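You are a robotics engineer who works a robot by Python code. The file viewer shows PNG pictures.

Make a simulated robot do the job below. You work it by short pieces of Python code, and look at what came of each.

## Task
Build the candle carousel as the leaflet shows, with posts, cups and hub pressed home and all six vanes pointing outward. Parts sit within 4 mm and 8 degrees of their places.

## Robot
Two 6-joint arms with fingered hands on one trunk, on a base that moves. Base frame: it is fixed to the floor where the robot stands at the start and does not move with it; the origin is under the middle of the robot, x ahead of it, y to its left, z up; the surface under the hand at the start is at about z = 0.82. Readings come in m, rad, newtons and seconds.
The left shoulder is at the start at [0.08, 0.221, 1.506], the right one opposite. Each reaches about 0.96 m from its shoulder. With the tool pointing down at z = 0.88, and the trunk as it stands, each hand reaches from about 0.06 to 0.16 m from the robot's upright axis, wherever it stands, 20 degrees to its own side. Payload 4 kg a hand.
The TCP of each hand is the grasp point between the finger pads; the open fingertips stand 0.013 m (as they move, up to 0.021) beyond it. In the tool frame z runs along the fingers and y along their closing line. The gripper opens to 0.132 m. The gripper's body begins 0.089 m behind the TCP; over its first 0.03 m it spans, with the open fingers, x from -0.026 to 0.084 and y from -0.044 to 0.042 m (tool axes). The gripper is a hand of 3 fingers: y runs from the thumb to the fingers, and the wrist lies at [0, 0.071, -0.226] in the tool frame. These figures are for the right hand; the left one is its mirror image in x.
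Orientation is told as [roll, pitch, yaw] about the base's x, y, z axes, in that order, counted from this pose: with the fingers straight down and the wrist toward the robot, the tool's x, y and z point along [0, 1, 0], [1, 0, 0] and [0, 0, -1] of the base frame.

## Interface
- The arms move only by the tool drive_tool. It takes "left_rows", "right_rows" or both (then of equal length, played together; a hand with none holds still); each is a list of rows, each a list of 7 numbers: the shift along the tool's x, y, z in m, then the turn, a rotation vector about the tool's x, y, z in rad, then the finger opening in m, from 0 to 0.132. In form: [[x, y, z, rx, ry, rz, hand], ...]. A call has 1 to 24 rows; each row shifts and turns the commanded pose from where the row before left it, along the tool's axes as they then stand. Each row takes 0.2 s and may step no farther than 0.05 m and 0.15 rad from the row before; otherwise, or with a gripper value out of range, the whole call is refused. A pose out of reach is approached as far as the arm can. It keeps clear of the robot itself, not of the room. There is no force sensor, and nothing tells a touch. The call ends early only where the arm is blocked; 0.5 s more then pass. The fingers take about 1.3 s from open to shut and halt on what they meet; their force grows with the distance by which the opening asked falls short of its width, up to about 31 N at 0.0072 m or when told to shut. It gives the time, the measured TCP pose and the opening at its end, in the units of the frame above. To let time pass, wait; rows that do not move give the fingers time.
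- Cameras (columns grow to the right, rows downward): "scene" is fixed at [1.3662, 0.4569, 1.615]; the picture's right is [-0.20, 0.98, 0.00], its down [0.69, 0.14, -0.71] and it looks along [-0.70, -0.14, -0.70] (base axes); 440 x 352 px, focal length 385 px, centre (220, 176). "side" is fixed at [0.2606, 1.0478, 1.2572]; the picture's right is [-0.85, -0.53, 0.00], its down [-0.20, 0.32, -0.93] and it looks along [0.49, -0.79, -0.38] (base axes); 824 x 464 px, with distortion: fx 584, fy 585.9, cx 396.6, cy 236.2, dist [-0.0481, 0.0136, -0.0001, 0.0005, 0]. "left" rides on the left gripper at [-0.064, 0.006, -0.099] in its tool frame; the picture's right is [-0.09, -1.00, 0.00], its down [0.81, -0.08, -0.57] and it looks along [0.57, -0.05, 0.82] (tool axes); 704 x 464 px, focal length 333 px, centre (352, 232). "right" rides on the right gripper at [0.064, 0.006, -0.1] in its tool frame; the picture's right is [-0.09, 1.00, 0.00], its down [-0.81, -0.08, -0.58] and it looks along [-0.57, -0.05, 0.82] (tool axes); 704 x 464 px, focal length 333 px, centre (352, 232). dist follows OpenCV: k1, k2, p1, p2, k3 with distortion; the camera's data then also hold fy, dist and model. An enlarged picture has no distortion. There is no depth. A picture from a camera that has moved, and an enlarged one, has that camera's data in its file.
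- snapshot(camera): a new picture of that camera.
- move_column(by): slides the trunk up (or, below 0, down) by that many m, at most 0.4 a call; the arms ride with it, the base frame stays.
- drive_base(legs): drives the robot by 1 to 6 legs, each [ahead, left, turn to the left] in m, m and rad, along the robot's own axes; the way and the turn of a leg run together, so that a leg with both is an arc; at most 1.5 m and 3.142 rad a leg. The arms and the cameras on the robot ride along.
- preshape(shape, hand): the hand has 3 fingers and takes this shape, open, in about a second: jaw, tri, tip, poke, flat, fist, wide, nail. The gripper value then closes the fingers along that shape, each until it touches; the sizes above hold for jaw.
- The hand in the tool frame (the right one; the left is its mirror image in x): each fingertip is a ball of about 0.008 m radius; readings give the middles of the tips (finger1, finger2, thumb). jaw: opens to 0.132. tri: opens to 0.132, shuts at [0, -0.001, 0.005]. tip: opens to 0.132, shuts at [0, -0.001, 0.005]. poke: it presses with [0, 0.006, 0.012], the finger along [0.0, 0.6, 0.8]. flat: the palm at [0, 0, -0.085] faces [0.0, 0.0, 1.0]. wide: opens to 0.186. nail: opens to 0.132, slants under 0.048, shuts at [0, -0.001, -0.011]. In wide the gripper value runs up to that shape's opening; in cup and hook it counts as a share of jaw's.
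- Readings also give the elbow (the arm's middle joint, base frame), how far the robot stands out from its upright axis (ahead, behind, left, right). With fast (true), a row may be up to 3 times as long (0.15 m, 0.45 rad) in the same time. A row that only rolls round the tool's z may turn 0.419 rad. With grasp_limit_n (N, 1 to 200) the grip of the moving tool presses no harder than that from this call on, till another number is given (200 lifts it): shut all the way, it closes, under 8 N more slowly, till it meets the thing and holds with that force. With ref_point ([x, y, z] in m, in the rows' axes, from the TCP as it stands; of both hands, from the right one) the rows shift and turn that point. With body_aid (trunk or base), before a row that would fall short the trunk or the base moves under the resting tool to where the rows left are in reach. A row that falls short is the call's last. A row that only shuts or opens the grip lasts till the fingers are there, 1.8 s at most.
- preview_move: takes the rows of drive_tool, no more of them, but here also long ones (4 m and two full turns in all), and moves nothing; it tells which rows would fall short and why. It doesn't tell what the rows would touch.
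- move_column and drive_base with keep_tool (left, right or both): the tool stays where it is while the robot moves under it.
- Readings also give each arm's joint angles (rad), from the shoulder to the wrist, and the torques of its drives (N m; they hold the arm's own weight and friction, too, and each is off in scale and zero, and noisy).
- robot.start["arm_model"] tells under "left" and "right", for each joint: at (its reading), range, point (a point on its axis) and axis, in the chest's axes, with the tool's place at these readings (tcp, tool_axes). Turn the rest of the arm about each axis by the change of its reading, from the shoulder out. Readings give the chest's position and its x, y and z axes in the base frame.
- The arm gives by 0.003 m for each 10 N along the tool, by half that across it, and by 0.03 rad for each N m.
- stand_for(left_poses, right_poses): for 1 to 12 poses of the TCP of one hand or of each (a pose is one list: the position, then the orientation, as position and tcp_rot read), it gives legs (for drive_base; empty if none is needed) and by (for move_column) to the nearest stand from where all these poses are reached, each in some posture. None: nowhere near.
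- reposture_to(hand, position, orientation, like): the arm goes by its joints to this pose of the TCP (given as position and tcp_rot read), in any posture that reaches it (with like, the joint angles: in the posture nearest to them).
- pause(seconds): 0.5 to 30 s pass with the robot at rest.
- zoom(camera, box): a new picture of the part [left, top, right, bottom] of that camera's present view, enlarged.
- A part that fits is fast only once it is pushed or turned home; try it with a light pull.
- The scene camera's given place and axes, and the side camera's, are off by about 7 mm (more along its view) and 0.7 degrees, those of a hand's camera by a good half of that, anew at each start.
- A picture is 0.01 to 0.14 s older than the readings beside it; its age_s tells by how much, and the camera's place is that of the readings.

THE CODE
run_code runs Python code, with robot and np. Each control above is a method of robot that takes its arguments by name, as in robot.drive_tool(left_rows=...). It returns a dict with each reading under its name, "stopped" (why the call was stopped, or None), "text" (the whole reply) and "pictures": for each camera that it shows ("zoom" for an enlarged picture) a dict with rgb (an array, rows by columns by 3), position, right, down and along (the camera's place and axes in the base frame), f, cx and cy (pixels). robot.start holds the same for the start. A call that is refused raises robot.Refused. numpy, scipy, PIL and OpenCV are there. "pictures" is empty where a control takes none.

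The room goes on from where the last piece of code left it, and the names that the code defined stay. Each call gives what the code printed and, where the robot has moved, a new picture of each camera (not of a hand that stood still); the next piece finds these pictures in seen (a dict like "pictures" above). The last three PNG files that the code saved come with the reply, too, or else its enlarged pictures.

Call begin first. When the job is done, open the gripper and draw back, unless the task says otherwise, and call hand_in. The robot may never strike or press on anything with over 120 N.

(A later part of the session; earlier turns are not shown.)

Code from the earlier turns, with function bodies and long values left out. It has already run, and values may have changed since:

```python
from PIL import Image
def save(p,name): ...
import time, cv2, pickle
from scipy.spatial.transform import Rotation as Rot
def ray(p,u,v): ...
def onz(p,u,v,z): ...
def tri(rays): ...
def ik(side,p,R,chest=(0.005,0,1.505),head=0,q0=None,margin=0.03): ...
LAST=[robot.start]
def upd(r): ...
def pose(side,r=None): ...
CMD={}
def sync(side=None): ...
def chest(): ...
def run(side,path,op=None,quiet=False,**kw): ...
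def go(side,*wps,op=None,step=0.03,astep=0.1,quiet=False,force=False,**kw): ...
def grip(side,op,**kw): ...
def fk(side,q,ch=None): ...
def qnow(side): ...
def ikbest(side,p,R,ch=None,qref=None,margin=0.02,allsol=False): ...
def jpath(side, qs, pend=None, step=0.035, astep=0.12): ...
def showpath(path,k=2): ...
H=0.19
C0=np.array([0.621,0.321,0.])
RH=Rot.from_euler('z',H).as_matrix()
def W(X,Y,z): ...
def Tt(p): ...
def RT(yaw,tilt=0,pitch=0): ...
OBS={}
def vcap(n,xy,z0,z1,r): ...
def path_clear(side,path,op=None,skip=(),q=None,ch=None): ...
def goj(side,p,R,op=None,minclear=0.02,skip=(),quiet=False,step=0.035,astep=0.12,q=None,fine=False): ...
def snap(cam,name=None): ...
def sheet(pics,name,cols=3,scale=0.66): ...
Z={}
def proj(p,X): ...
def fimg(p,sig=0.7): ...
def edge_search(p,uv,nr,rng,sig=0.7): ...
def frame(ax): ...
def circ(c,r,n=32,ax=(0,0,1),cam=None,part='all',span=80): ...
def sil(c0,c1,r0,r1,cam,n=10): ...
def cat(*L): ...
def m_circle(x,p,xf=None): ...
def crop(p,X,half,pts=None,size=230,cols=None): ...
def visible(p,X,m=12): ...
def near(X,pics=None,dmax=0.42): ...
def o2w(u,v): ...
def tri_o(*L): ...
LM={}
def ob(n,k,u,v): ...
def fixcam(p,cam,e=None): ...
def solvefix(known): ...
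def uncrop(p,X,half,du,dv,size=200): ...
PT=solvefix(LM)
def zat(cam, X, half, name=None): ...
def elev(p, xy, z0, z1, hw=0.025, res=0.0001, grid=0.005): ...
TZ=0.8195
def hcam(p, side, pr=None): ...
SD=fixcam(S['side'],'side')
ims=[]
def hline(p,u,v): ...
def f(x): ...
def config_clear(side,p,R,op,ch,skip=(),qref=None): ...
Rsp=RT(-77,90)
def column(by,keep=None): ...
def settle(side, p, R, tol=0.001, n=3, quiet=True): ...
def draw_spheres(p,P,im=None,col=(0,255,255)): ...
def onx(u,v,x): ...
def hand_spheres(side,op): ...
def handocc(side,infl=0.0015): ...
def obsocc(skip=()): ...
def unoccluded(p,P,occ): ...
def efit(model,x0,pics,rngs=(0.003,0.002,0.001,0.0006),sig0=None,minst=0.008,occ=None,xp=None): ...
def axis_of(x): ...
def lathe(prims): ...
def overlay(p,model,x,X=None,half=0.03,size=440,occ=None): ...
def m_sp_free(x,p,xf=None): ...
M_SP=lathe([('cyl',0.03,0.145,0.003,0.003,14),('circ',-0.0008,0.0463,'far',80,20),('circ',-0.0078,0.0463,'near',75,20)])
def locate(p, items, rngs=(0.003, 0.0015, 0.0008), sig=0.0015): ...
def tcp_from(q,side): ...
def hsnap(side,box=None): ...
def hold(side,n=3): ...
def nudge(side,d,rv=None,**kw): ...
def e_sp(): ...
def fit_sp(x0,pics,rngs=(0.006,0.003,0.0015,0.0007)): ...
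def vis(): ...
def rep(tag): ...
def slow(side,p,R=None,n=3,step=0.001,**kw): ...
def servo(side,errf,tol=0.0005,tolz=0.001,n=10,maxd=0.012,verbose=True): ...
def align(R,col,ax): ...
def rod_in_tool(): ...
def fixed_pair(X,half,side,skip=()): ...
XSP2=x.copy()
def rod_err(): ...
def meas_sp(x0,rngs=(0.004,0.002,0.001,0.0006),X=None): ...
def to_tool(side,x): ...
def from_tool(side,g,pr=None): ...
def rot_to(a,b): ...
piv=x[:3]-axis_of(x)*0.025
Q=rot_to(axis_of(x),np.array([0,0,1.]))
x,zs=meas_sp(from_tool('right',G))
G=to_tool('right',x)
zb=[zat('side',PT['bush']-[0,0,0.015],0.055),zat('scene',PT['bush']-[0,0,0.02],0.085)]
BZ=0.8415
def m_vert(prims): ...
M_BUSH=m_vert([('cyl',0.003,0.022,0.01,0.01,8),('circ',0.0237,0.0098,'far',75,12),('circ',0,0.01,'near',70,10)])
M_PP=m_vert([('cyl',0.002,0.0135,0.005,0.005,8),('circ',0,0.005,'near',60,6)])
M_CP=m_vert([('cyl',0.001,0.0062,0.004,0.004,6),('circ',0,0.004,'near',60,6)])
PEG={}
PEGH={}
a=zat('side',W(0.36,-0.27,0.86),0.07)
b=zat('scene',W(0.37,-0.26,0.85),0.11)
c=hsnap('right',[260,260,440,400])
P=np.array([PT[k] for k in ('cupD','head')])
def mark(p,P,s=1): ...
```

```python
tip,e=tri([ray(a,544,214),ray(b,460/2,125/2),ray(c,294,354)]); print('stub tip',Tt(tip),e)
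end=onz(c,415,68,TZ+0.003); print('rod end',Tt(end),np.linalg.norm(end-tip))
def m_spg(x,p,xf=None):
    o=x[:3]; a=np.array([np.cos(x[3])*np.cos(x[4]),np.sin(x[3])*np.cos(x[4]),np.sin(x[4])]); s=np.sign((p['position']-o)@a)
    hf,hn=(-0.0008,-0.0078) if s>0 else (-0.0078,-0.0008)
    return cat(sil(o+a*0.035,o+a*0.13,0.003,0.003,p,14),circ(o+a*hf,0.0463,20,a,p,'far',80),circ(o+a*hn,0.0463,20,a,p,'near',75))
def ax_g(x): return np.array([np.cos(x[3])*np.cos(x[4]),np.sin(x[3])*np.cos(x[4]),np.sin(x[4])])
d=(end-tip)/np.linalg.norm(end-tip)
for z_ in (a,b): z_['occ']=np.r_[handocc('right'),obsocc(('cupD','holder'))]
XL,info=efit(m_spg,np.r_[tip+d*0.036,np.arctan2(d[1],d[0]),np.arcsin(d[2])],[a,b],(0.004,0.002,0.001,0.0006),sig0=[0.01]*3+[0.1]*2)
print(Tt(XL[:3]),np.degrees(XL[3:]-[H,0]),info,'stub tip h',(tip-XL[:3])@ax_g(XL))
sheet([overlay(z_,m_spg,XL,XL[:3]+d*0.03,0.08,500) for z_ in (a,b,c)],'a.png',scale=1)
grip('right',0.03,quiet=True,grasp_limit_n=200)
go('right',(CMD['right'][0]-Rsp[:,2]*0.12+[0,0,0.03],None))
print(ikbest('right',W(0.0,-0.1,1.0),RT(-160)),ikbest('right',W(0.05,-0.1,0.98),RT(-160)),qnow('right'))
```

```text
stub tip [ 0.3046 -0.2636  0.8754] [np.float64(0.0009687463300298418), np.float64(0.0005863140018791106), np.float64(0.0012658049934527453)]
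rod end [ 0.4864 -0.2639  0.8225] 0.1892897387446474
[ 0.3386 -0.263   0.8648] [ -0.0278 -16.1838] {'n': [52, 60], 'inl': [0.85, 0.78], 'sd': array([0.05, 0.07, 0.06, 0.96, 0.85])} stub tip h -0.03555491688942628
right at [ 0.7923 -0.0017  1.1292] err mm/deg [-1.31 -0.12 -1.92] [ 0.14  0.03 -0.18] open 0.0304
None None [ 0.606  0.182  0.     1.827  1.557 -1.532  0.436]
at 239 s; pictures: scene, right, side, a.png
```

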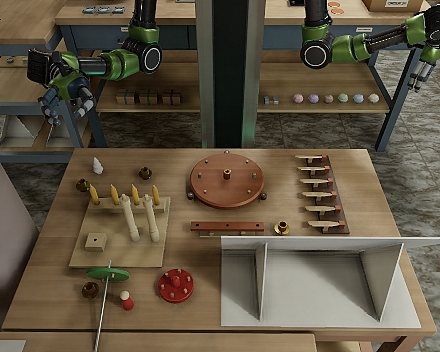

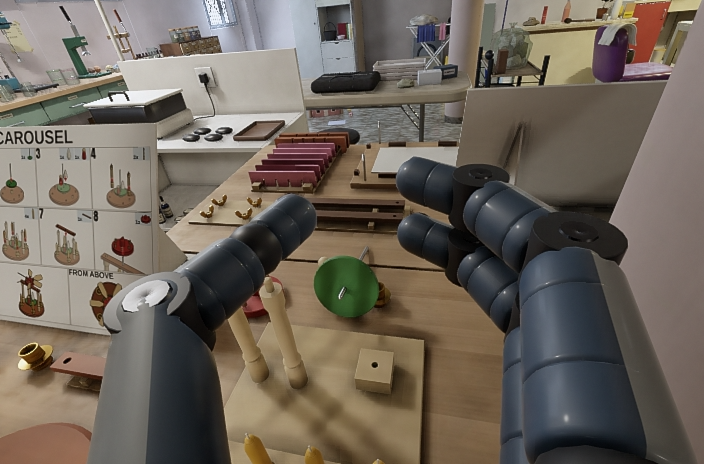

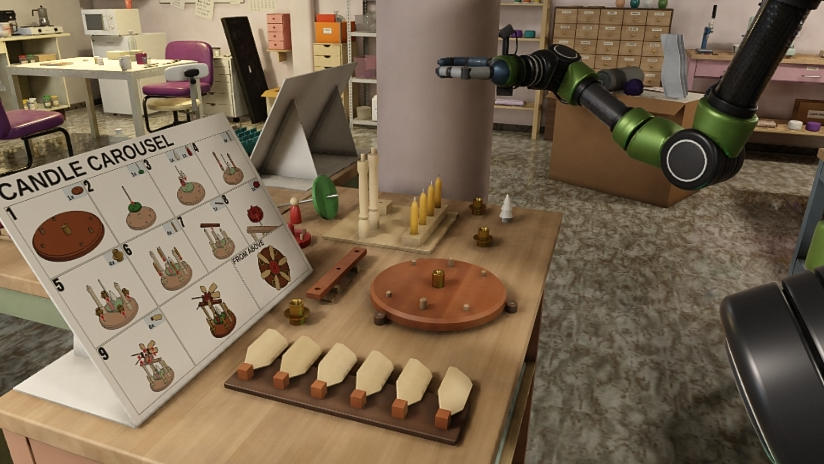

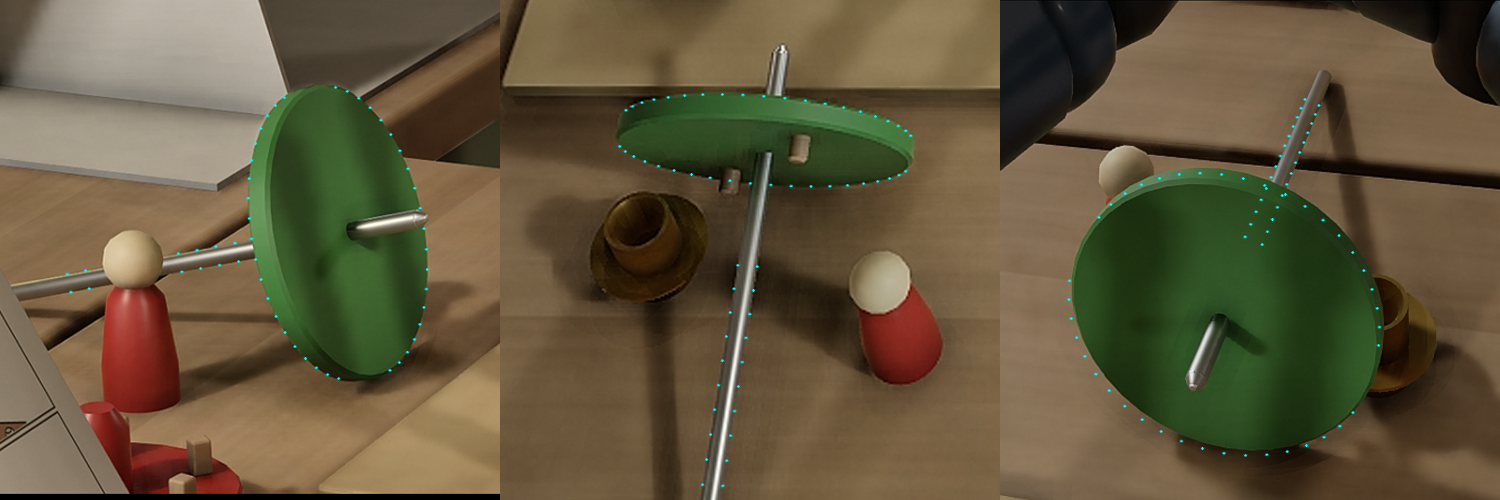

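```python
p=W(0.03,-0.08,1.03); d=p-SD['position']; d/=np.linalg.norm(d)
for ang in (0,-20,20,-40,40):
    z=np.array([0,0,-1.]); z=z-d*(z@d); z/=np.linalg.norm(z); z=Rot.from_rotvec(d*np.radians(ang)).apply(z)
    R=np.c_[d,np.cross(z,d),z]; q=ikbest('right',p,R); print(ang,RH.T@z,q)
    if q is not None: Rv=R; qv=q
    if q is not None and abs(q[6])<2.6: break
goj('right',p,Rv,q=qv)
upd(robot.preshape(shape='nail',hand='right')); ims=[]
for o in (0.03,0.016,0.006):
    r=grip('right',o); hold('right',4); print(LAST[0]['right_opening'],LAST[0]['right_fingertips'])
    P,R=pose('right'); z_=zat('side',P-R[:,2]*0.015,0.04); ims.append(crop(z_,P-R[:,2]*0.012,0.045,np.array([P]+[P+R@np.array(t) for t in LAST[0]['right_fingertips']]),600))
sheet(ims,'a.png',scale=1); save(hsnap('right',[270,140,450,290]),'b.png')
```

```text
0 [-0.0696  0.2375 -0.9689] None
-20 [-0.3937  0.127  -0.9104] None
20 [ 0.2628  0.3194 -0.9104] None
-40 [-0.6702  0.0011 -0.7422] None
40 [ 0.5635  0.3628 -0.7422] None
Traceback (most recent call last):
  File "code48", line 7, in <module>
    goj('right',p,Rv,q=qv)
                  ^^
NameError: name 'Rv' is not defined
at 239 s; pictures: none, as the robot has not moved
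```

```python
for p in (W(0.03,-0.08,1.03),W(0.08,-0.12,1.05)):
  d=p-SD['position']; d/=np.linalg.norm(d)
  for sg in (1,-1):
    for ang in (0,30,60,90):
        z=np.array([0,0,-1.]); z=z-d*(z@d); z/=np.linalg.norm(z); z=Rot.from_rotvec(d*np.radians(ang)).apply(z)
        R=np.c_[sg*d,np.cross(z,sg*d),z]; q=ikbest('right',p,R,allsol=True); print(sg,ang,RH.T@z,[x.round(2) for x in q])
```

```text
1 0 [-0.0696  0.2375 -0.9689] []
1 30 [ 0.4195  0.3464 -0.8391] []
1 60 [ 0.7962  0.3624 -0.4844] [array([-0.24, -0.27,  0.  ,  2.16,  0.  , -0.15, -2.89])]
1 90 [ 0.9596  0.2814 -0.    ] [array([-0.35, -0.27,  0.  ,  1.81, -2.83, -0.74, -0.09])]
-1 0 [-0.0696  0.2375 -0.9689] []
-1 30 [ 0.4195  0.3464 -0.8391] []
-1 60 [ 0.7962  0.3624 -0.4844] [array([-0.16,  0.06,  0.  ,  2.21,  0.3 , -1.93,  0.07])]
-1 90 [ 0.9596  0.2814 -0.    ] [array([-0.23, -0.24,  0.  ,  2.19,  0.23, -1.08,  0.04])]
1 0 [-0.0684  0.2038 -0.9766] []
1 30 [ 0.4147  0.3356 -0.8458] []
1 60 [ 0.7868  0.3775 -0.4883] [array([-0.06, -0.13,  0.  ,  2.1 ,  0.8 , -0.32,  2.63]), array([-0.06, -0.13,  0.  ,  2.1 , -2.34,  0.31, -0.52])]
1 90 [ 0.948   0.3183 -0.    ] [array([-0.14, -0.17,  0.  ,  1.78, -0.  ,  0.63, -2.86])]
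-1 0 [-0.0684  0.2038 -0.9766] []
-1 30 [ 0.4147  0.3356 -0.8458] []
-1 60 [ 0.7868  0.3775 -0.4883] []
-1 90 [ 0.948   0.3183 -0.    ] [array([-0.05, -0.1 ,  0.  ,  2.12,  0.37, -1.21, -0.15])]
at 239 s; pictures: none, as the robot has not moved
```

```python
p=W(0.05,-0.1,1.08); d=p-SD['position']; d/=np.linalg.norm(d)
z=np.array([0,0,-1.]); z=z-d*(z@d); z/=np.linalg.norm(z); z=Rot.from_rotvec(d*np.radians(90)).apply(z)
Rv=np.c_[-d,np.cross(z,-d),z]
goj('right',p,Rv)
upd(robot.preshape(shape='nail',hand='right')); ims=[]
for o in (0.03,0.016,0.006):
    r=grip('right',o); hold('right',4); print(LAST[0]['right_opening'],LAST[0]['right_fingertips'])
    P,R=pose('right'); z_=zat('side',P-R[:,2]*0.015,0.04); ims.append(crop(z_,P-R[:,2]*0.012,0.04,np.array([P]+[P+R@np.array(t) for t in LAST[0]['right_fingertips']]),600))
sheet(ims,'a.png',scale=1); save(hsnap('right',[270,140,450,290]),'b.png')
```

```text
right at [0.6899 0.2321 1.0775] err mm/deg [ 0.91 -0.14 -2.5 ] [-0.08  0.13 -0.15] open 0.0304
right at [0.6899 0.2324 1.0778] err mm/deg [ 0.91  0.16 -2.2 ] [-0.07  0.11 -0.04] open 0.0293
0.0295 [[0.0122, 0.0231, -0.0107], [-0.0112, 0.0231, -0.0107], [0.0006, -0.0247, -0.0124]]
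right at [0.6899 0.2324 1.0778] err mm/deg [ 0.91  0.16 -2.2 ] [-0.07  0.11 -0.04] open 0.0161
0.0153 [[0.0121, 0.0153, -0.0113], [-0.0118, 0.0159, -0.0101], [0.0003, -0.0166, -0.0116]]
right at [0.6899 0.2324 1.0778] err mm/deg [ 0.91  0.16 -2.2 ] [-0.07  0.11 -0.04] open 0.0054
0.0057 [[0.0127, 0.0104, -0.0106], [-0.0122, 0.0105, -0.0114], [0.0001, -0.0122, -0.0116]]
at 250 s; pictures: scene, right, side, a.png, b.png
```

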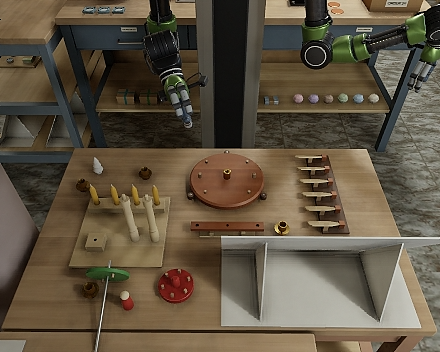

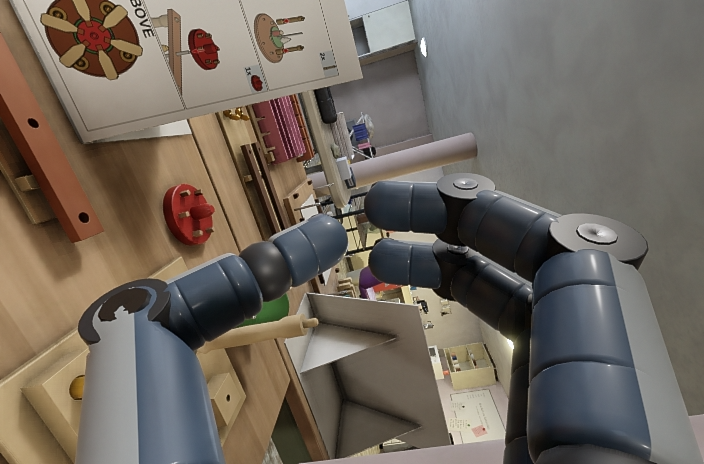

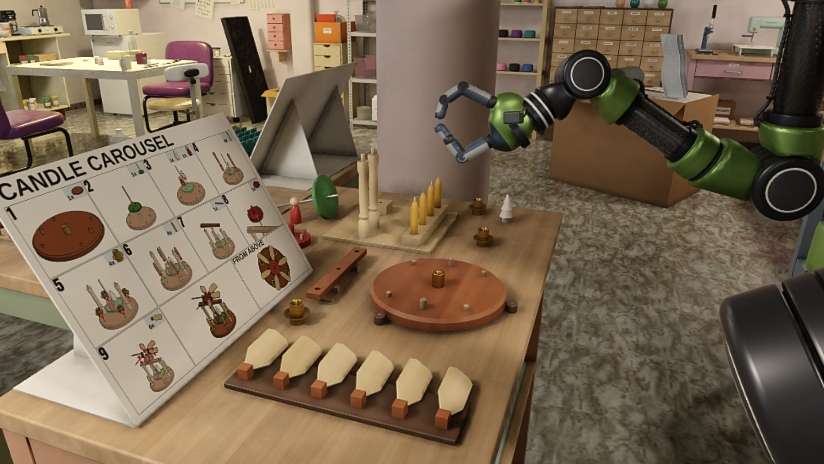

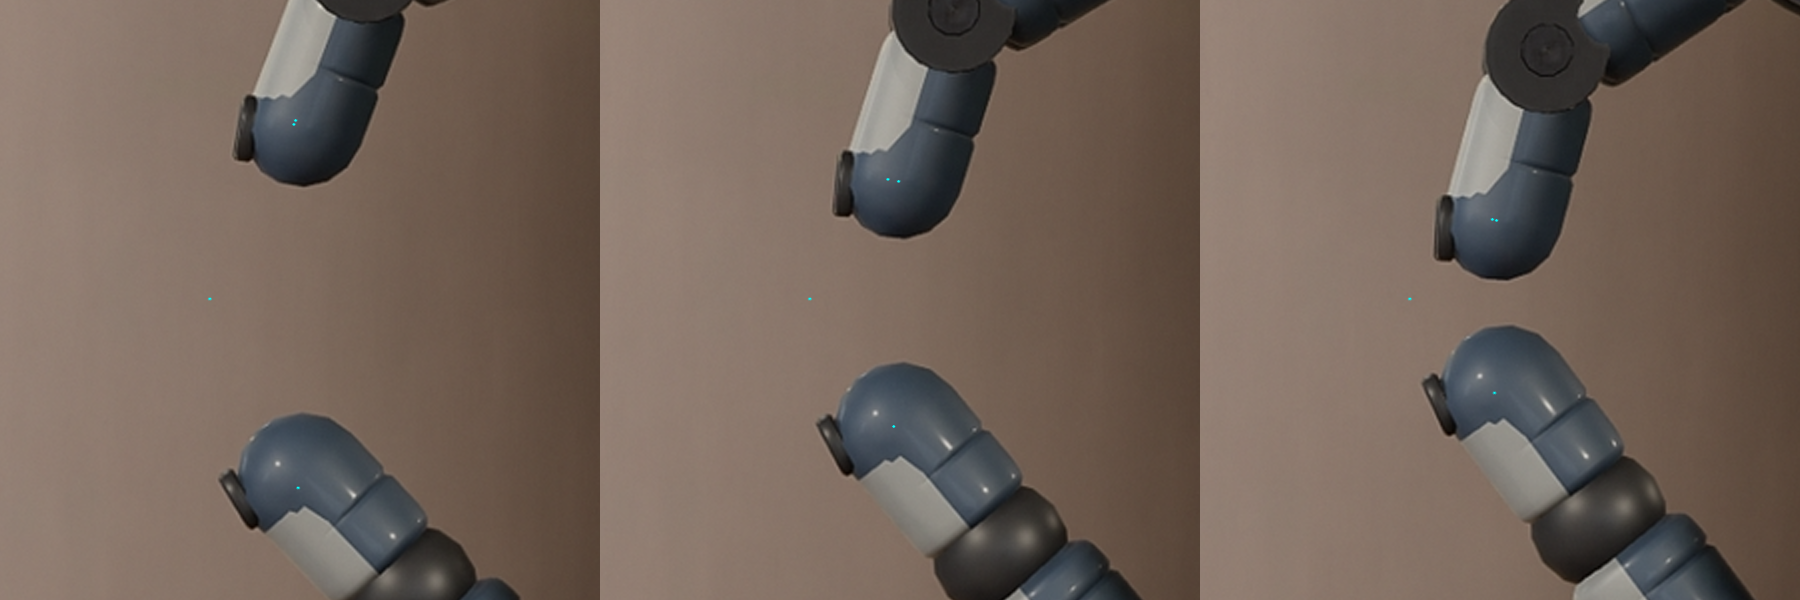

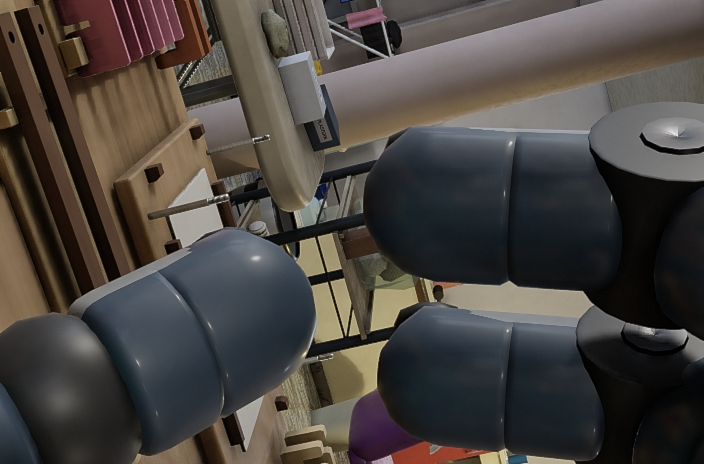

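```python
upd(robot.preshape(shape='jaw',hand='right')); grip('right',0.03,quiet=True)
axL=ax_g(XL); uL=np.array([0,0,1.])-axL*axL[2]; uL/=np.linalg.norm(uL); vL=np.cross(uL,axL)  # v = left
for uv in (((1358-880)/2,238/2),((1287-880)/2,272/2)):
    o,d=ray(Z['fb'],*uv); X=o+d*((XL[:3]+axL*0.008-o)@axL)/(d@axL); w=X-XL[:3]; print('peg r',np.hypot(w@uL,w@vL),'angle (left +)',np.degrees(np.arctan2(w@vL,w@uL)))
PT['cupD']=onz(Z['fb'],(1193-880)/2,304/2,0.8515); print(Tt(PT['cupD'])); vcap('cupD',PT['cupD'],0.82,0.852,0.017)
def disc_grasp(x,psi,pitch,thumb_on_stub,rad=0.037):
    a=ax_g(x); u=np.array([0,0,1.])-a*a[2]; u/=np.linalg.norm(u); v=np.cross(u,a)
    e=np.cos(np.radians(psi))*u+np.sin(np.radians(psi))*v; p=np.radians(pitch)
    z=-e*np.cos(p)-a*np.sin(p); y=(a*np.cos(p)-e*np.sin(p))*(1 if thumb_on_stub else -1)
    R=np.c_[np.cross(y,z),y,z]
    return x[:3]-a*0.004+e*rad-R@np.array([0,-0.0007,0.0045]),R
c,h=chest()
for dX in (0.09,0.11):
  for cz in (1.15,1.2,1.25):
    ch=(np.r_[(c+RH@[dX,0,0])[:2],cz],h); s=''
    for psi in (-40,-25,-10,10,25):
        for pit in (0,-5,-10,-15):
            p,R=disc_grasp(XL,psi,pit,False); q=ikbest('right',p,R,ch,np.array([0,1.2,0,0.4,0,-1,2.8*np.sign(-psi)]))
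            if q is not None: s+=f'\n    psi {psi} pitch {pit} {q.round(2)}'; break
    print(dX,cz,s)
```

```text
peg r 0.040250803826453026 angle (left +) 31.572382981350174
peg r 0.019471409961565624 angle (left +) -133.8607561471382
[ 0.3553 -0.3035  0.8515]
0.09 1.15 
    psi -40 pitch -10 [ 0.3   1.06  0.    0.86  0.62 -1.39 -2.98]
    psi 25 pitch -5 [-0.1   1.11  0.    0.86 -0.36 -1.46  2.96]
0.09 1.2 
    psi 25 pitch -10 [-0.1   0.97  0.    0.99 -0.34 -1.36  2.96]
0.09 1.25 
    psi -40 pitch -5 [ 0.3   1.27  0.    0.14  0.74 -1.07  2.96]
    psi 25 pitch -15 [-0.09  0.85  0.    1.07 -0.33 -1.23  2.96]
0.11 1.15 
    psi -40 pitch -10 [ 0.31  0.98  0.    1.01  0.62 -1.45 -2.94]
    psi 25 pitch 0 [-0.11  1.11  0.    0.85 -0.38 -1.54  2.96]
0.11 1.2 
    psi -40 pitch -15 [ 0.31  0.86  0.    1.1   0.61 -1.34 -2.96]
    psi 25 pitch -5 [-0.1   0.97  0.    0.98 -0.36 -1.45  2.96]
0.11 1.25 
    psi 25 pitch -10 [-0.1   0.85  0.    1.07 -0.35 -1.33  2.97]
at 254 s; pictures: scene, right, side
```

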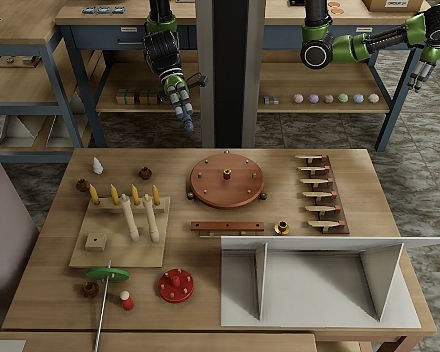

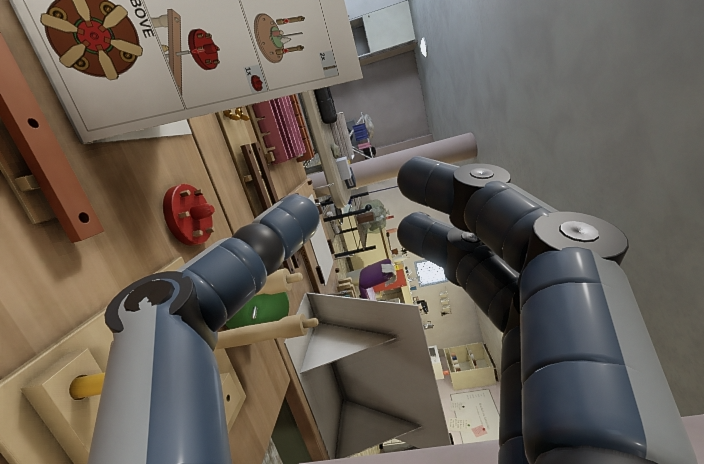

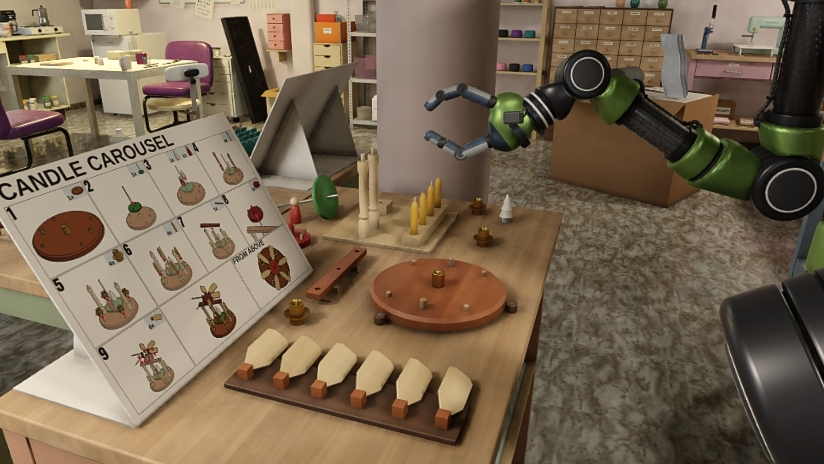

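```python
def arm_spheres(side,q,ch=None):
    pts=fk(side,q,ch)[2]
    return np.array([[*(pts[5]*(1-t)+pts[3]*t),0.048+0.022*(t>0.8)] for t in np.linspace(0,1,12)]+[[*(pts[1]*(1-t)+pts[3]*t),0.07] for t in np.linspace(0,1,8)])
def spheres(side,p,R,op,q=None,ch=None):
    L=hand_spheres(side,op); P=np.c_[L[:,:3]@R.T+p,L[:,3]]
    return P if q is None else np.r_[P,arm_spheres(side,q,ch)]
def clear(P,skip=()):
    T=(P[:,:3]-C0)@RH; dx=np.maximum(-0.14-T[:,0]+0.017*-T[:,1]*1,0); dy=np.maximum(np.maximum(T[:,1]-0.44,-0.49-T[:,1]),0); dz=np.maximum(T[:,2]-TZ,0)
    res={'table':(np.sqrt(dx**2+dy**2+dz**2)-P[:,3]).min()}
    rr=np.linalg.norm(P[:,:2]-PEG['bush'][:2],axis=1); res['base']=(np.hypot(np.maximum(rr-0.099,0),np.maximum(P[:,2]-BZ,0))-P[:,3]).min()
    for n,(a,b,r) in OBS.items():
        if any(n.startswith(s) for s in skip): continue
        d=b-a; t=np.clip((P[:,:3]-a)@d/(d@d+1e-12),0,1)
        res[n]=(np.linalg.norm(P[:,:3]-a-t[:,None]*d,axis=1)-P[:,3]-r).min()
    return {k:v for k,v in res.items() if not any(k.startswith(s) for s in skip)}
def config_clear(side,p,R,op,ch=None,skip=(),qref=None):
    q=ikbest(side,p,R,ch,qref)
    if q is None: return None
    res=clear(spheres(side,p,R,op,q,ch),skip); k=sorted(res,key=res.get)[:3]
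    return q.round(2),[(n,round(float(res[n]),3)) for n in k]
for dY in (-0.15,0,0.12):
  for cz in (1.15,1.2,1.25):
    ch=(np.r_[(c+RH@[0.11,dY,0])[:2],cz],h); s=''
    for psi in (-20,-10,0):
        for yw in (0,8,-8):
          for pit in (0,-5,-10):
            p,R=disc_grasp(XL,psi,pit,False); R=R@Rot.from_euler('z',np.radians(yw)).as_matrix()
            q,e=ik('right',p,R,*ch,np.array([0,1.0,0,0.9,0,-1.3,2.8]),0.04)
            if e>5e-4: q,e=ik('right',p,R,*ch,np.array([0,1.0,0,0.9,0,-1.3,-2.8]),0.04)
            if e<5e-4:
                res=clear(spheres('right',p,R,0.03,q,ch)); k=min(res,key=res.get); s+=f'\n    psi {psi} yaw {yw} pitch {pit} {q.round(2)} {k} {res[k]:.3f}'; break
    print(dY,cz,s)
```

```text
-0.15 1.15 
    psi -20 yaw 0 pitch 0 [-0.03  1.12  0.    0.86  0.25 -1.54 -2.9 ] cupD 0.033
    psi -20 yaw 8 pitch 0 [-0.04  1.13  0.    0.85  0.16 -1.56 -2.78] cupD 0.030
    psi -10 yaw 0 pitch 0 [-0.09  1.16  0.    0.81  0.1  -1.55 -2.95] cupD 0.038
    psi -10 yaw 8 pitch 0 [-0.1   1.17  0.    0.79  0.   -1.56 -2.83] cupD 0.035
    psi 0 yaw 8 pitch 0 [-0.17  1.21  0.    0.72 -0.16 -1.55 -2.87] head 0.038
-0.15 1.2 
    psi -20 yaw 0 pitch 0 [-0.03  1.06  0.    0.83  0.26 -1.45 -2.92] cupD 0.033
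    psi -20 yaw 8 pitch 0 [-0.04  1.07  0.    0.82  0.16 -1.47 -2.79] cupD 0.030
    psi -10 yaw 0 pitch 0 [-0.09  1.1   0.    0.79  0.1  -1.46 -2.96] cupD 0.038
    psi -10 yaw 8 pitch 0 [-0.1   1.11  0.    0.77  0.   -1.47 -2.83] cupD 0.035
    psi 0 yaw 8 pitch 0 [-0.17  1.15  0.    0.69 -0.16 -1.46 -2.86] head 0.038
-0.15 1.25 
    psi -20 yaw 0 pitch 0 [-0.03  1.02  0.    0.76  0.26 -1.35 -2.95] cupD 0.033
    psi -20 yaw 8 pitch 0 [-0.04  1.03  0.    0.75  0.17 -1.37 -2.81] cupD 0.030
    psi -10 yaw 0 pitch -5 [-0.1   0.96  0.    0.91  0.08 -1.36 -2.95] cupD 0.039
    psi -10 yaw 8 pitch 0 [-0.1   1.07  0.    0.7   0.   -1.37 -2.83] cupD 0.035
    psi 0 yaw 8 pitch 0 [-0.17  1.12  0.    0.62 -0.16 -1.35 -2.84] head 0.038
0 1.15 
    psi -20 yaw 8 pitch -5 [ 0.18  1.09  0.    0.93  0.24 -1.56 -2.95] cupD 0.032
0 1.2 
    psi -20 yaw 8 pitch -10 [ 0.18  0.95  0.    1.06  0.24 -1.45 -2.95] cupD 0.033
    psi 0 yaw -8 pitch 0 [ 0.07  1.11  0.    0.78  0.12 -1.49  2.96] head 0.032
0 1.25 
    psi -20 yaw -8 pitch 0 [ 0.2   1.11  0.    0.59  0.45 -1.34  2.96] cupD 0.035
    psi -10 yaw -8 pitch 0 [ 0.14  1.08  0.    0.67  0.28 -1.37  2.96] head 0.038
    psi 0 yaw -8 pitch 0 [ 0.07  1.07  0.    0.72  0.12 -1.39  2.94] head 0.032
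0.12 1.15 
    psi -20 yaw -8 pitch -5 [ 0.37  1.27  0.    0.55  0.51 -1.43  2.85] cupD 0.037
    psi -10 yaw 0 pitch 0 [ 0.29  1.35  0.    0.43  0.25 -1.41  2.94] cupD 0.038
    psi -10 yaw -8 pitch 0 [ 0.31  1.39  0.    0.33  0.34 -1.39  2.79] head 0.038
    psi 0 yaw 0 pitch 0 [ 0.23  1.26  0.    0.62  0.09 -1.48  2.92] head 0.035
    psi 0 yaw -8 pitch 0 [ 0.24  1.28  0.    0.58  0.18 -1.49  2.79] head 0.032
0.12 1.2 
    psi -20 yaw 0 pitch -5 [ 0.36  1.2   0.    0.54  0.42 -1.35  2.95] cupD 0.034
    psi -20 yaw -8 pitch -5 [ 0.37  1.23  0.    0.48  0.52 -1.34  2.8 ] cupD 0.037
    psi -10 yaw 0 pitch 0 [ 0.29  1.31  0.    0.35  0.26 -1.31  2.91] cupD 0.038
    psi -10 yaw -8 pitch -5 [ 0.31  1.16  0.    0.67  0.36 -1.41  2.81] head 0.039
    psi 0 yaw 0 pitch 0 [ 0.23  1.2   0.    0.59  0.09 -1.39  2.91] head 0.035
    psi 0 yaw -8 pitch 0 [ 0.24  1.22  0.    0.55  0.19 -1.4   2.77] head 0.032
0.12 1.25 
    psi -20 yaw 0 pitch -5 [ 0.36  1.21  0.    0.39  0.44 -1.21  2.89] cupD 0.034
    psi -20 yaw -8 pitch -10 [ 0.38  1.06  0.    0.67  0.54 -1.28  2.79] cupD 0.038
    psi -10 yaw 0 pitch -5 [ 0.3   1.11  0.    0.63  0.27 -1.29  2.92] cupD 0.039
    psi -10 yaw -8 pitch -5 [ 0.31  1.13  0.    0.58  0.37 -1.3   2.76] head 0.039
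    psi 0 yaw 0 pitch 0 [ 0.23  1.18  0.    0.49  0.1  -1.27  2.9 ] head 0.035
    psi 0 yaw -8 pitch 0 [ 0.24  1.21  0.    0.43  0.19 -1.27  2.75] head 0.032
at 254 s; pictures: none, as the robot has not moved
```

```python
q=qnow('left'); q[0]=1.55; run('left',jpath('left',[q]))
goj('right',W(0.03,-0.25,1.12),RT(-120,45))
r=upd(robot.drive_base(legs=[[0.104,0.06,0.0]])); sync(); print(r['robot x, y, heading'],Tt(chest()[0]),chest()[1],r['stopped'])
```

```text
left at [-0.0019  0.851   0.9274] err mm/deg [-0.95  1.32 -0.55] [ 0.3  -0.26  0.08] open 0.0598
right at [0.6969 0.0804 1.1185] err mm/deg [-0.77 -0.76 -1.5 ] [-0.28 -0.12 -0.26] open 0.0286
[0.1969, 0.301, 0.196] [-0.4223  0.0592  1.3798] 0.1915708399851332 None
at 263 s; pictures: scene, right, left, side
```

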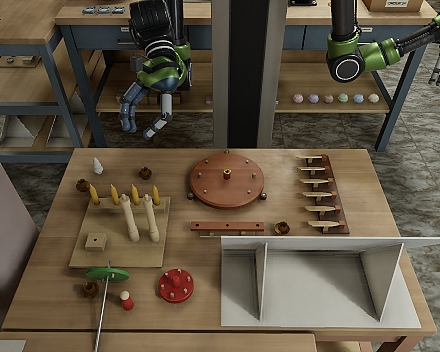

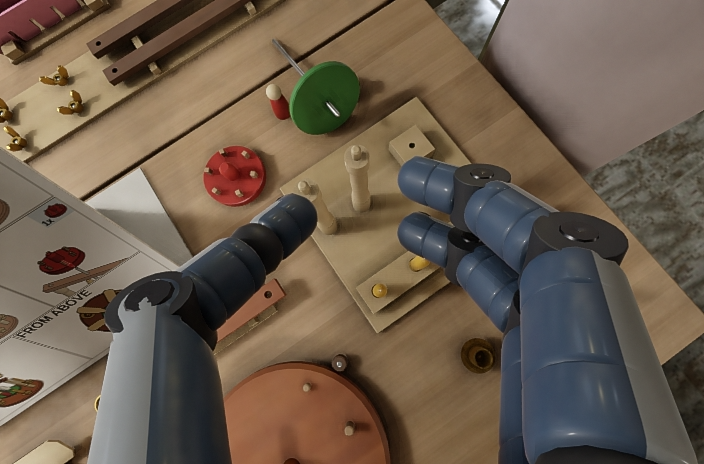

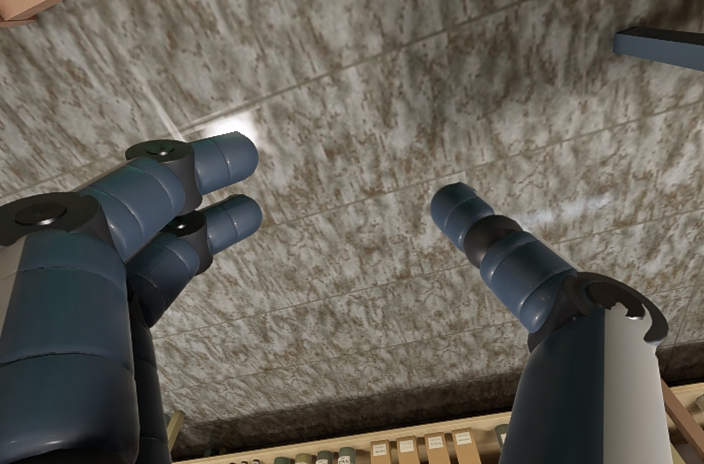

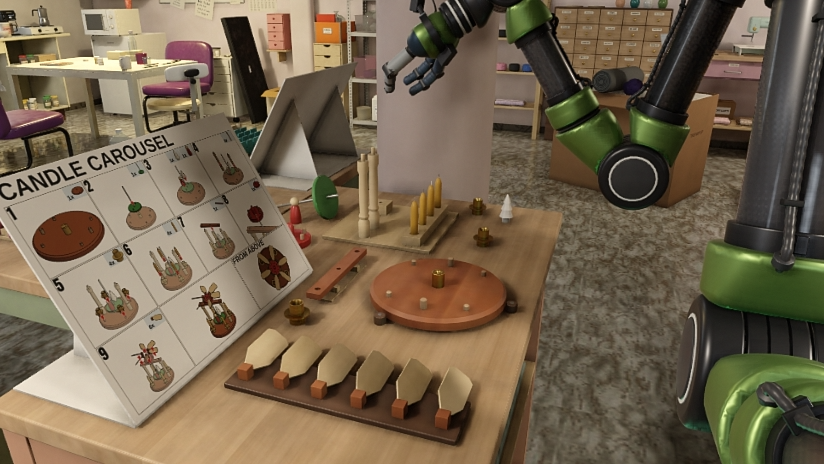

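```python
hp=hsnap('right')
SCR=[(m_circle,LM[k]) for k in ('scrL','scrR','scrN')]
q,dd,info=locate(hp,[(m_spg,XL),(m_circle,LM['scrR']),(m_circle,LM['hR']),(M_CP,PEG['cFR']),(M_PP,PEG['pR'])],rngs=(0.004,0.002,0.001),sig=0.004); print(dd*1000,info)
c,h=chest(); ch=(np.r_[c[:2],1.22],h)
for psi in (0,-5,-10):
  for yw in (0,-3,-6):
    p,R=disc_grasp(XL,psi,0,False); R=R@Rot.from_euler('z',np.radians(yw)).as_matrix()
    print(psi,yw,config_clear('right',p,R,0.03,ch,qref=np.array([0,1.0,0,0.9,0,-1.3,2.8])))
```

```text
[-0.5643 -0.7612  0.7393  0.0528  0.0154  1.3267] {'n': [134], 'inl': [0.86], 'sd': array([0.31, 0.3 , 0.21, 0.7 , 0.68, 0.42])}
0 0 None
0 -3 (array([ 0.15,  1.13,  0.  ,  0.69,  0.09, -1.41,  2.95]), [('head', 0.034), ('cupD', 0.043), ('table', 0.068)])
0 -6 (array([ 0.16,  1.13,  0.  ,  0.68,  0.13, -1.42,  2.9 ]), [('head', 0.033), ('cupD', 0.043), ('table', 0.068)])
-5 0 None
-5 -3 (array([ 0.19,  1.15,  0.  ,  0.64,  0.17, -1.4 ,  2.96]), [('head', 0.036), ('cupD', 0.041), ('table', 0.068)])
-5 -6 (array([ 0.19,  1.15,  0.  ,  0.63,  0.21, -1.4 ,  2.91]), [('head', 0.035), ('cupD', 0.041), ('table', 0.068)])
-10 0 None
-10 -3 (array([ 0.22,  1.17,  0.  ,  0.58,  0.26, -1.38,  2.96]), [('cupD', 0.038), ('head', 0.039), ('table', 0.067)])
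-10 -6 (array([ 0.22,  1.18,  0.  ,  0.57,  0.29, -1.38,  2.91]), [('head', 0.038), ('cupD', 0.039), ('table', 0.068)])
at 263 s; pictures: none, as the robot has not moved
```

```python
pg,Rg=disc_grasp(XL,-3,0,False); Rg=Rg@Rot.from_euler('z',np.radians(-4)).as_matrix()
pre=pg+[0,0,0.05]
qp,e=ik('right',pre,Rg,*ch,np.array([0.15,1.1,0,0.7,0.1,-1.4,2.9]),0.02); print(qp,e)
path=jpath('right',[qp]); showpath(path,3); print(path_clear('right',path))
run('right',path,op=0.04)
column(1.22-chest()[0][2]); print(pose('right')[0]-pre, qnow('right'))
```

```text
[ 0.1739  1.1915  0.      0.7019  0.1525 -1.5003  2.9516] 3.097446416579274e-08
[0.818 0.161 1.104] [  41.    0. -113.]
[0.905 0.156 1.072] [  26.    1. -126.]
[0.967 0.146 1.069] [  12.   -3. -140.]
[1.002 0.135 1.089] [   1.  -10. -154.]
[1.01  0.126 1.116] [  -4.  -16. -165.]
[1.01  0.126 1.116] [  -4.  -16. -165.]
((0.0586, 'post2', 3), np.float64(2.2107046455451964e-07))
right at [1.0105 0.1244 1.1173] err mm/deg [ 0.02 -1.42  1.61] [0.04 0.18 0.24] open 0.0382
chest [0.1964, 0.2997, 1.2218] [-0.473, 0.367]
[ 0.0006 -0.0015  0.0024] [ 0.18   1.161  0.     0.782  0.159 -1.545  2.953]
at 269 s; pictures: scene, right, left, side
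```

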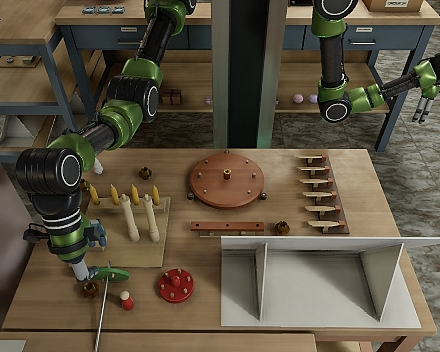

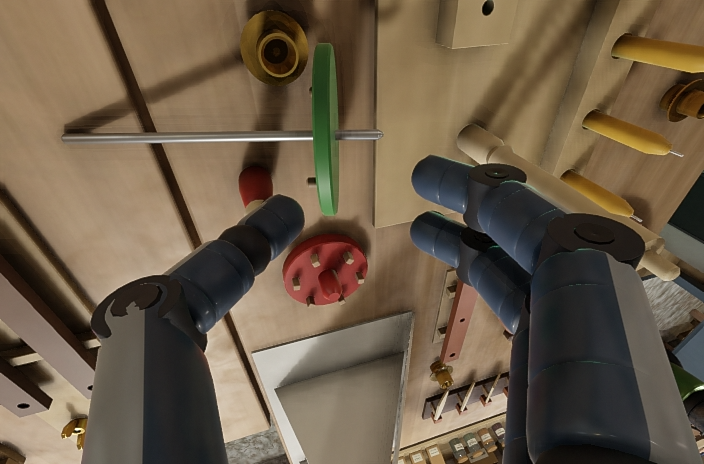

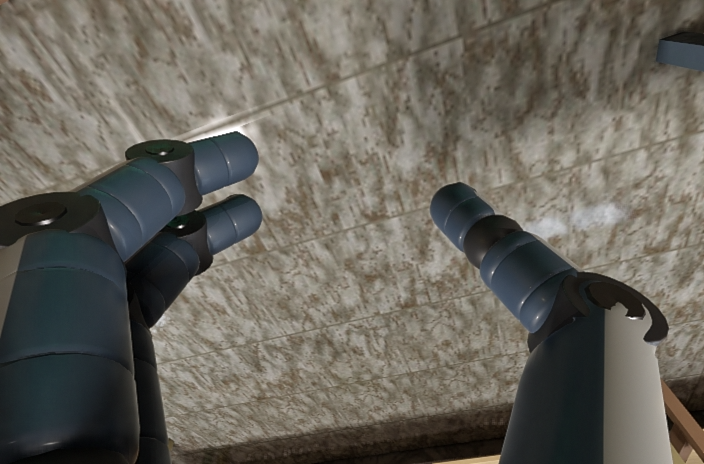

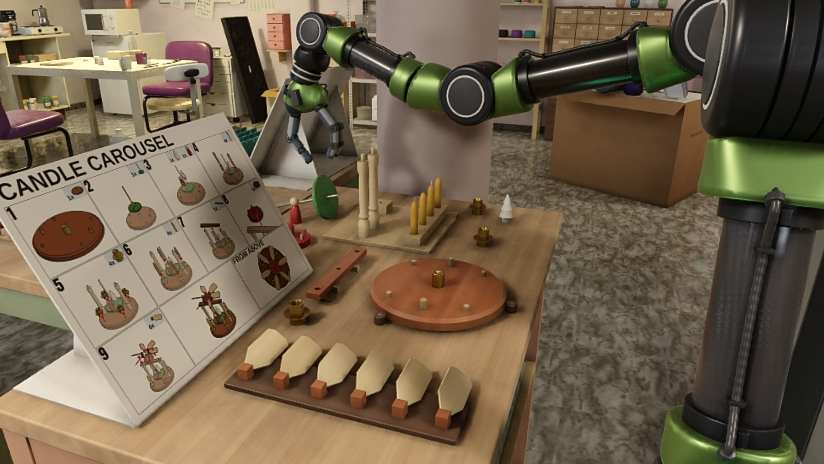

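```python
hp=hsnap('right'); q,dd,info=locate(hp,[(m_spg,XL)]); print(dd*1000,info); Z['far1']=q
go('right',(pg+[0,0,0.012],Rg),step=0.005); slow('right',pg,step=0.0015)
def e_(): return pose('right')[0]-pg
servo('right',e_,tol=0.001,tolz=0.0015,n=4)
a=hsnap('right'); b=zat('side',pg,0.05)
sheet([overlay(a,m_spg,XL,pg,0.06,600),b],'a.png',cols=2,scale=1)
```

```text
[ -3.6095  -0.6269   0.1544  -0.0491 -13.8412  -3.915 ] {'n': [68], 'inl': [0.93], 'sd': array([0.24, 0.34, 0.89, 0.7 , 1.57, 1.24])}
right at [1.0103 0.1275 0.9181] err mm/deg [-0.18  1.68  0.21] [ 0.11 -0.09 -0.28] open 0.0382
  servo 0 [-0.35  0.15  0.41]
at 273 s; pictures: scene, right, side, a.png
```

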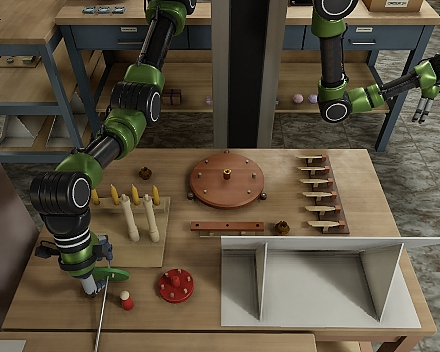

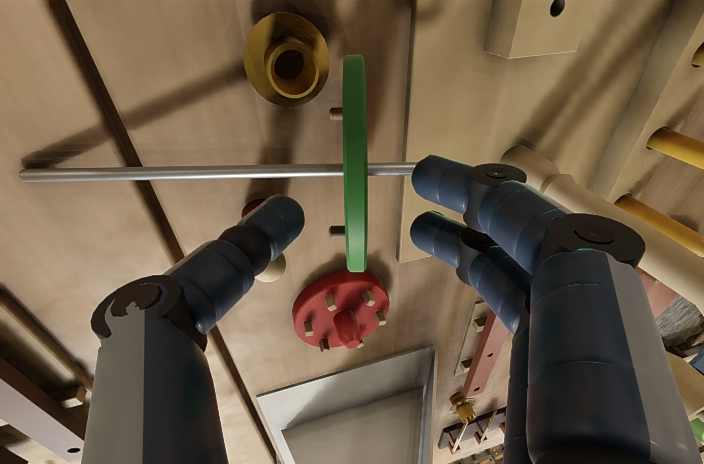

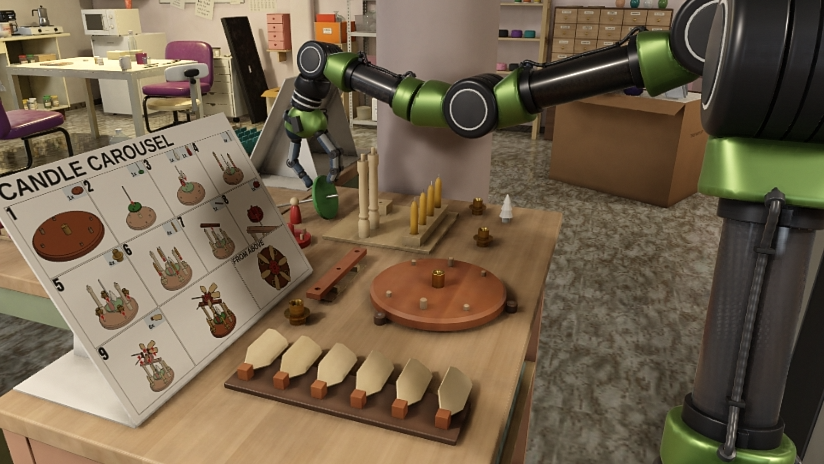

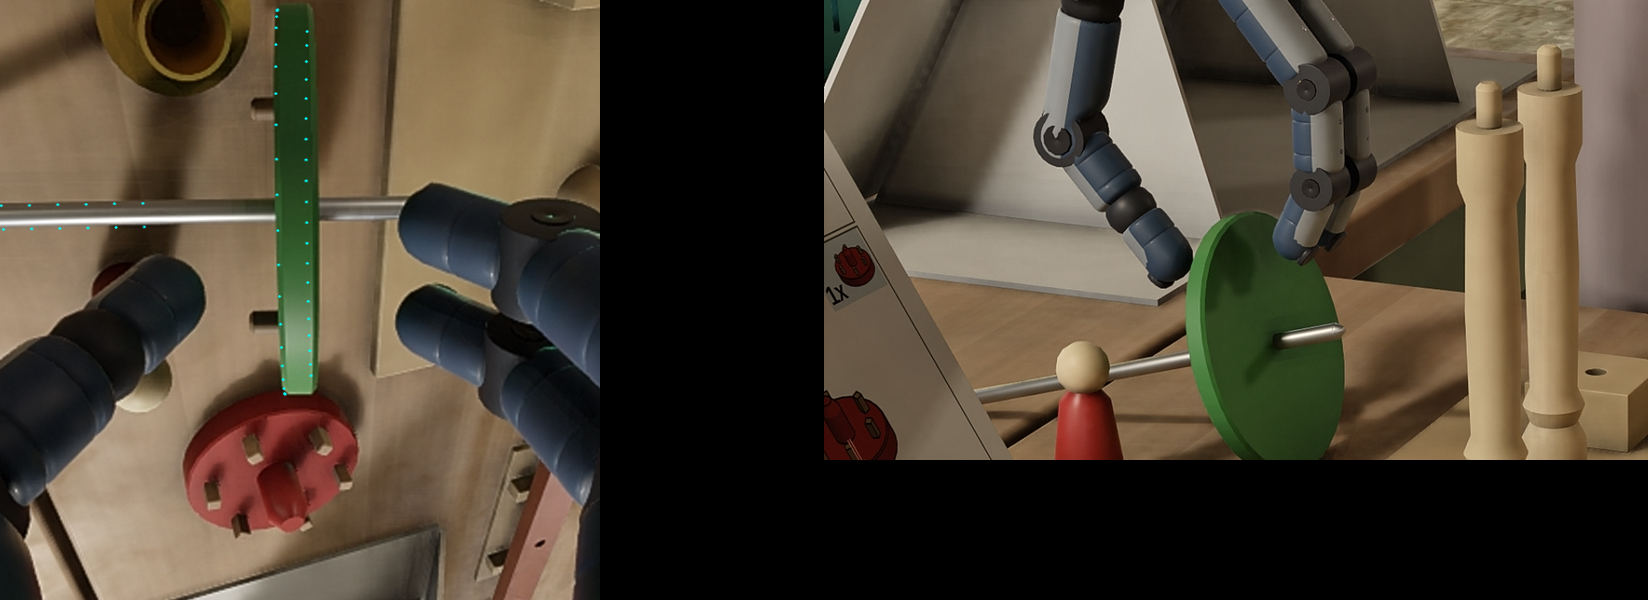

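```python
r=grip('right',0.0,grasp_limit_n=6); hold('right',4); print(LAST[0]['right_opening'],LAST[0]['right_fingertips'])
r=grip('right',0.0,grasp_limit_n=25); hold('right',3); print(LAST[0]['right_opening'],LAST[0]['right_fingertips'])
p0=snap('right')
slow('right',CMD['right'][0]+[0,0,0.008],step=0.002); p1=snap('right'); print(LAST[0]['right_fingertips'])
upd(robot.pause(seconds=5)); p2=snap('right'); print(LAST[0]['right_fingertips'])
sheet([p['rgb'][30:300,0:480] for p in (p0,p1,p2)]+[zat('side',pg-[0,0,0.03],0.07)['rgb']],'a.png',cols=2,scale=1)
```

```text
right at [1.0101 0.126  0.906 ] err mm/deg [-0.38  0.18  0.11] [ 0.1  -0.04 -0.16] open 0.0035
0.0035 [[0.0123, 0.0102, 0.0068], [-0.0116, 0.0093, 0.0048], [0.0002, -0.0116, 0.0038]]
right at [1.0101 0.126  0.906 ] err mm/deg [-0.38  0.18  0.11] [ 0.1  -0.04 -0.16] open 0.0036
0.0036 [[0.0122, 0.0106, 0.0056], [-0.0119, 0.0093, 0.0044], [0.0004, -0.0092, 0.003]]
[[0.0122, 0.0106, 0.0056], [-0.0119, 0.0093, 0.0044], [0.0004, -0.0092, 0.003]]
[[0.0118, 0.0088, 0.0053], [-0.0119, 0.0093, 0.0044], [0.0004, -0.0092, 0.003]]
at 283 s; pictures: scene, right, side, a.png
```

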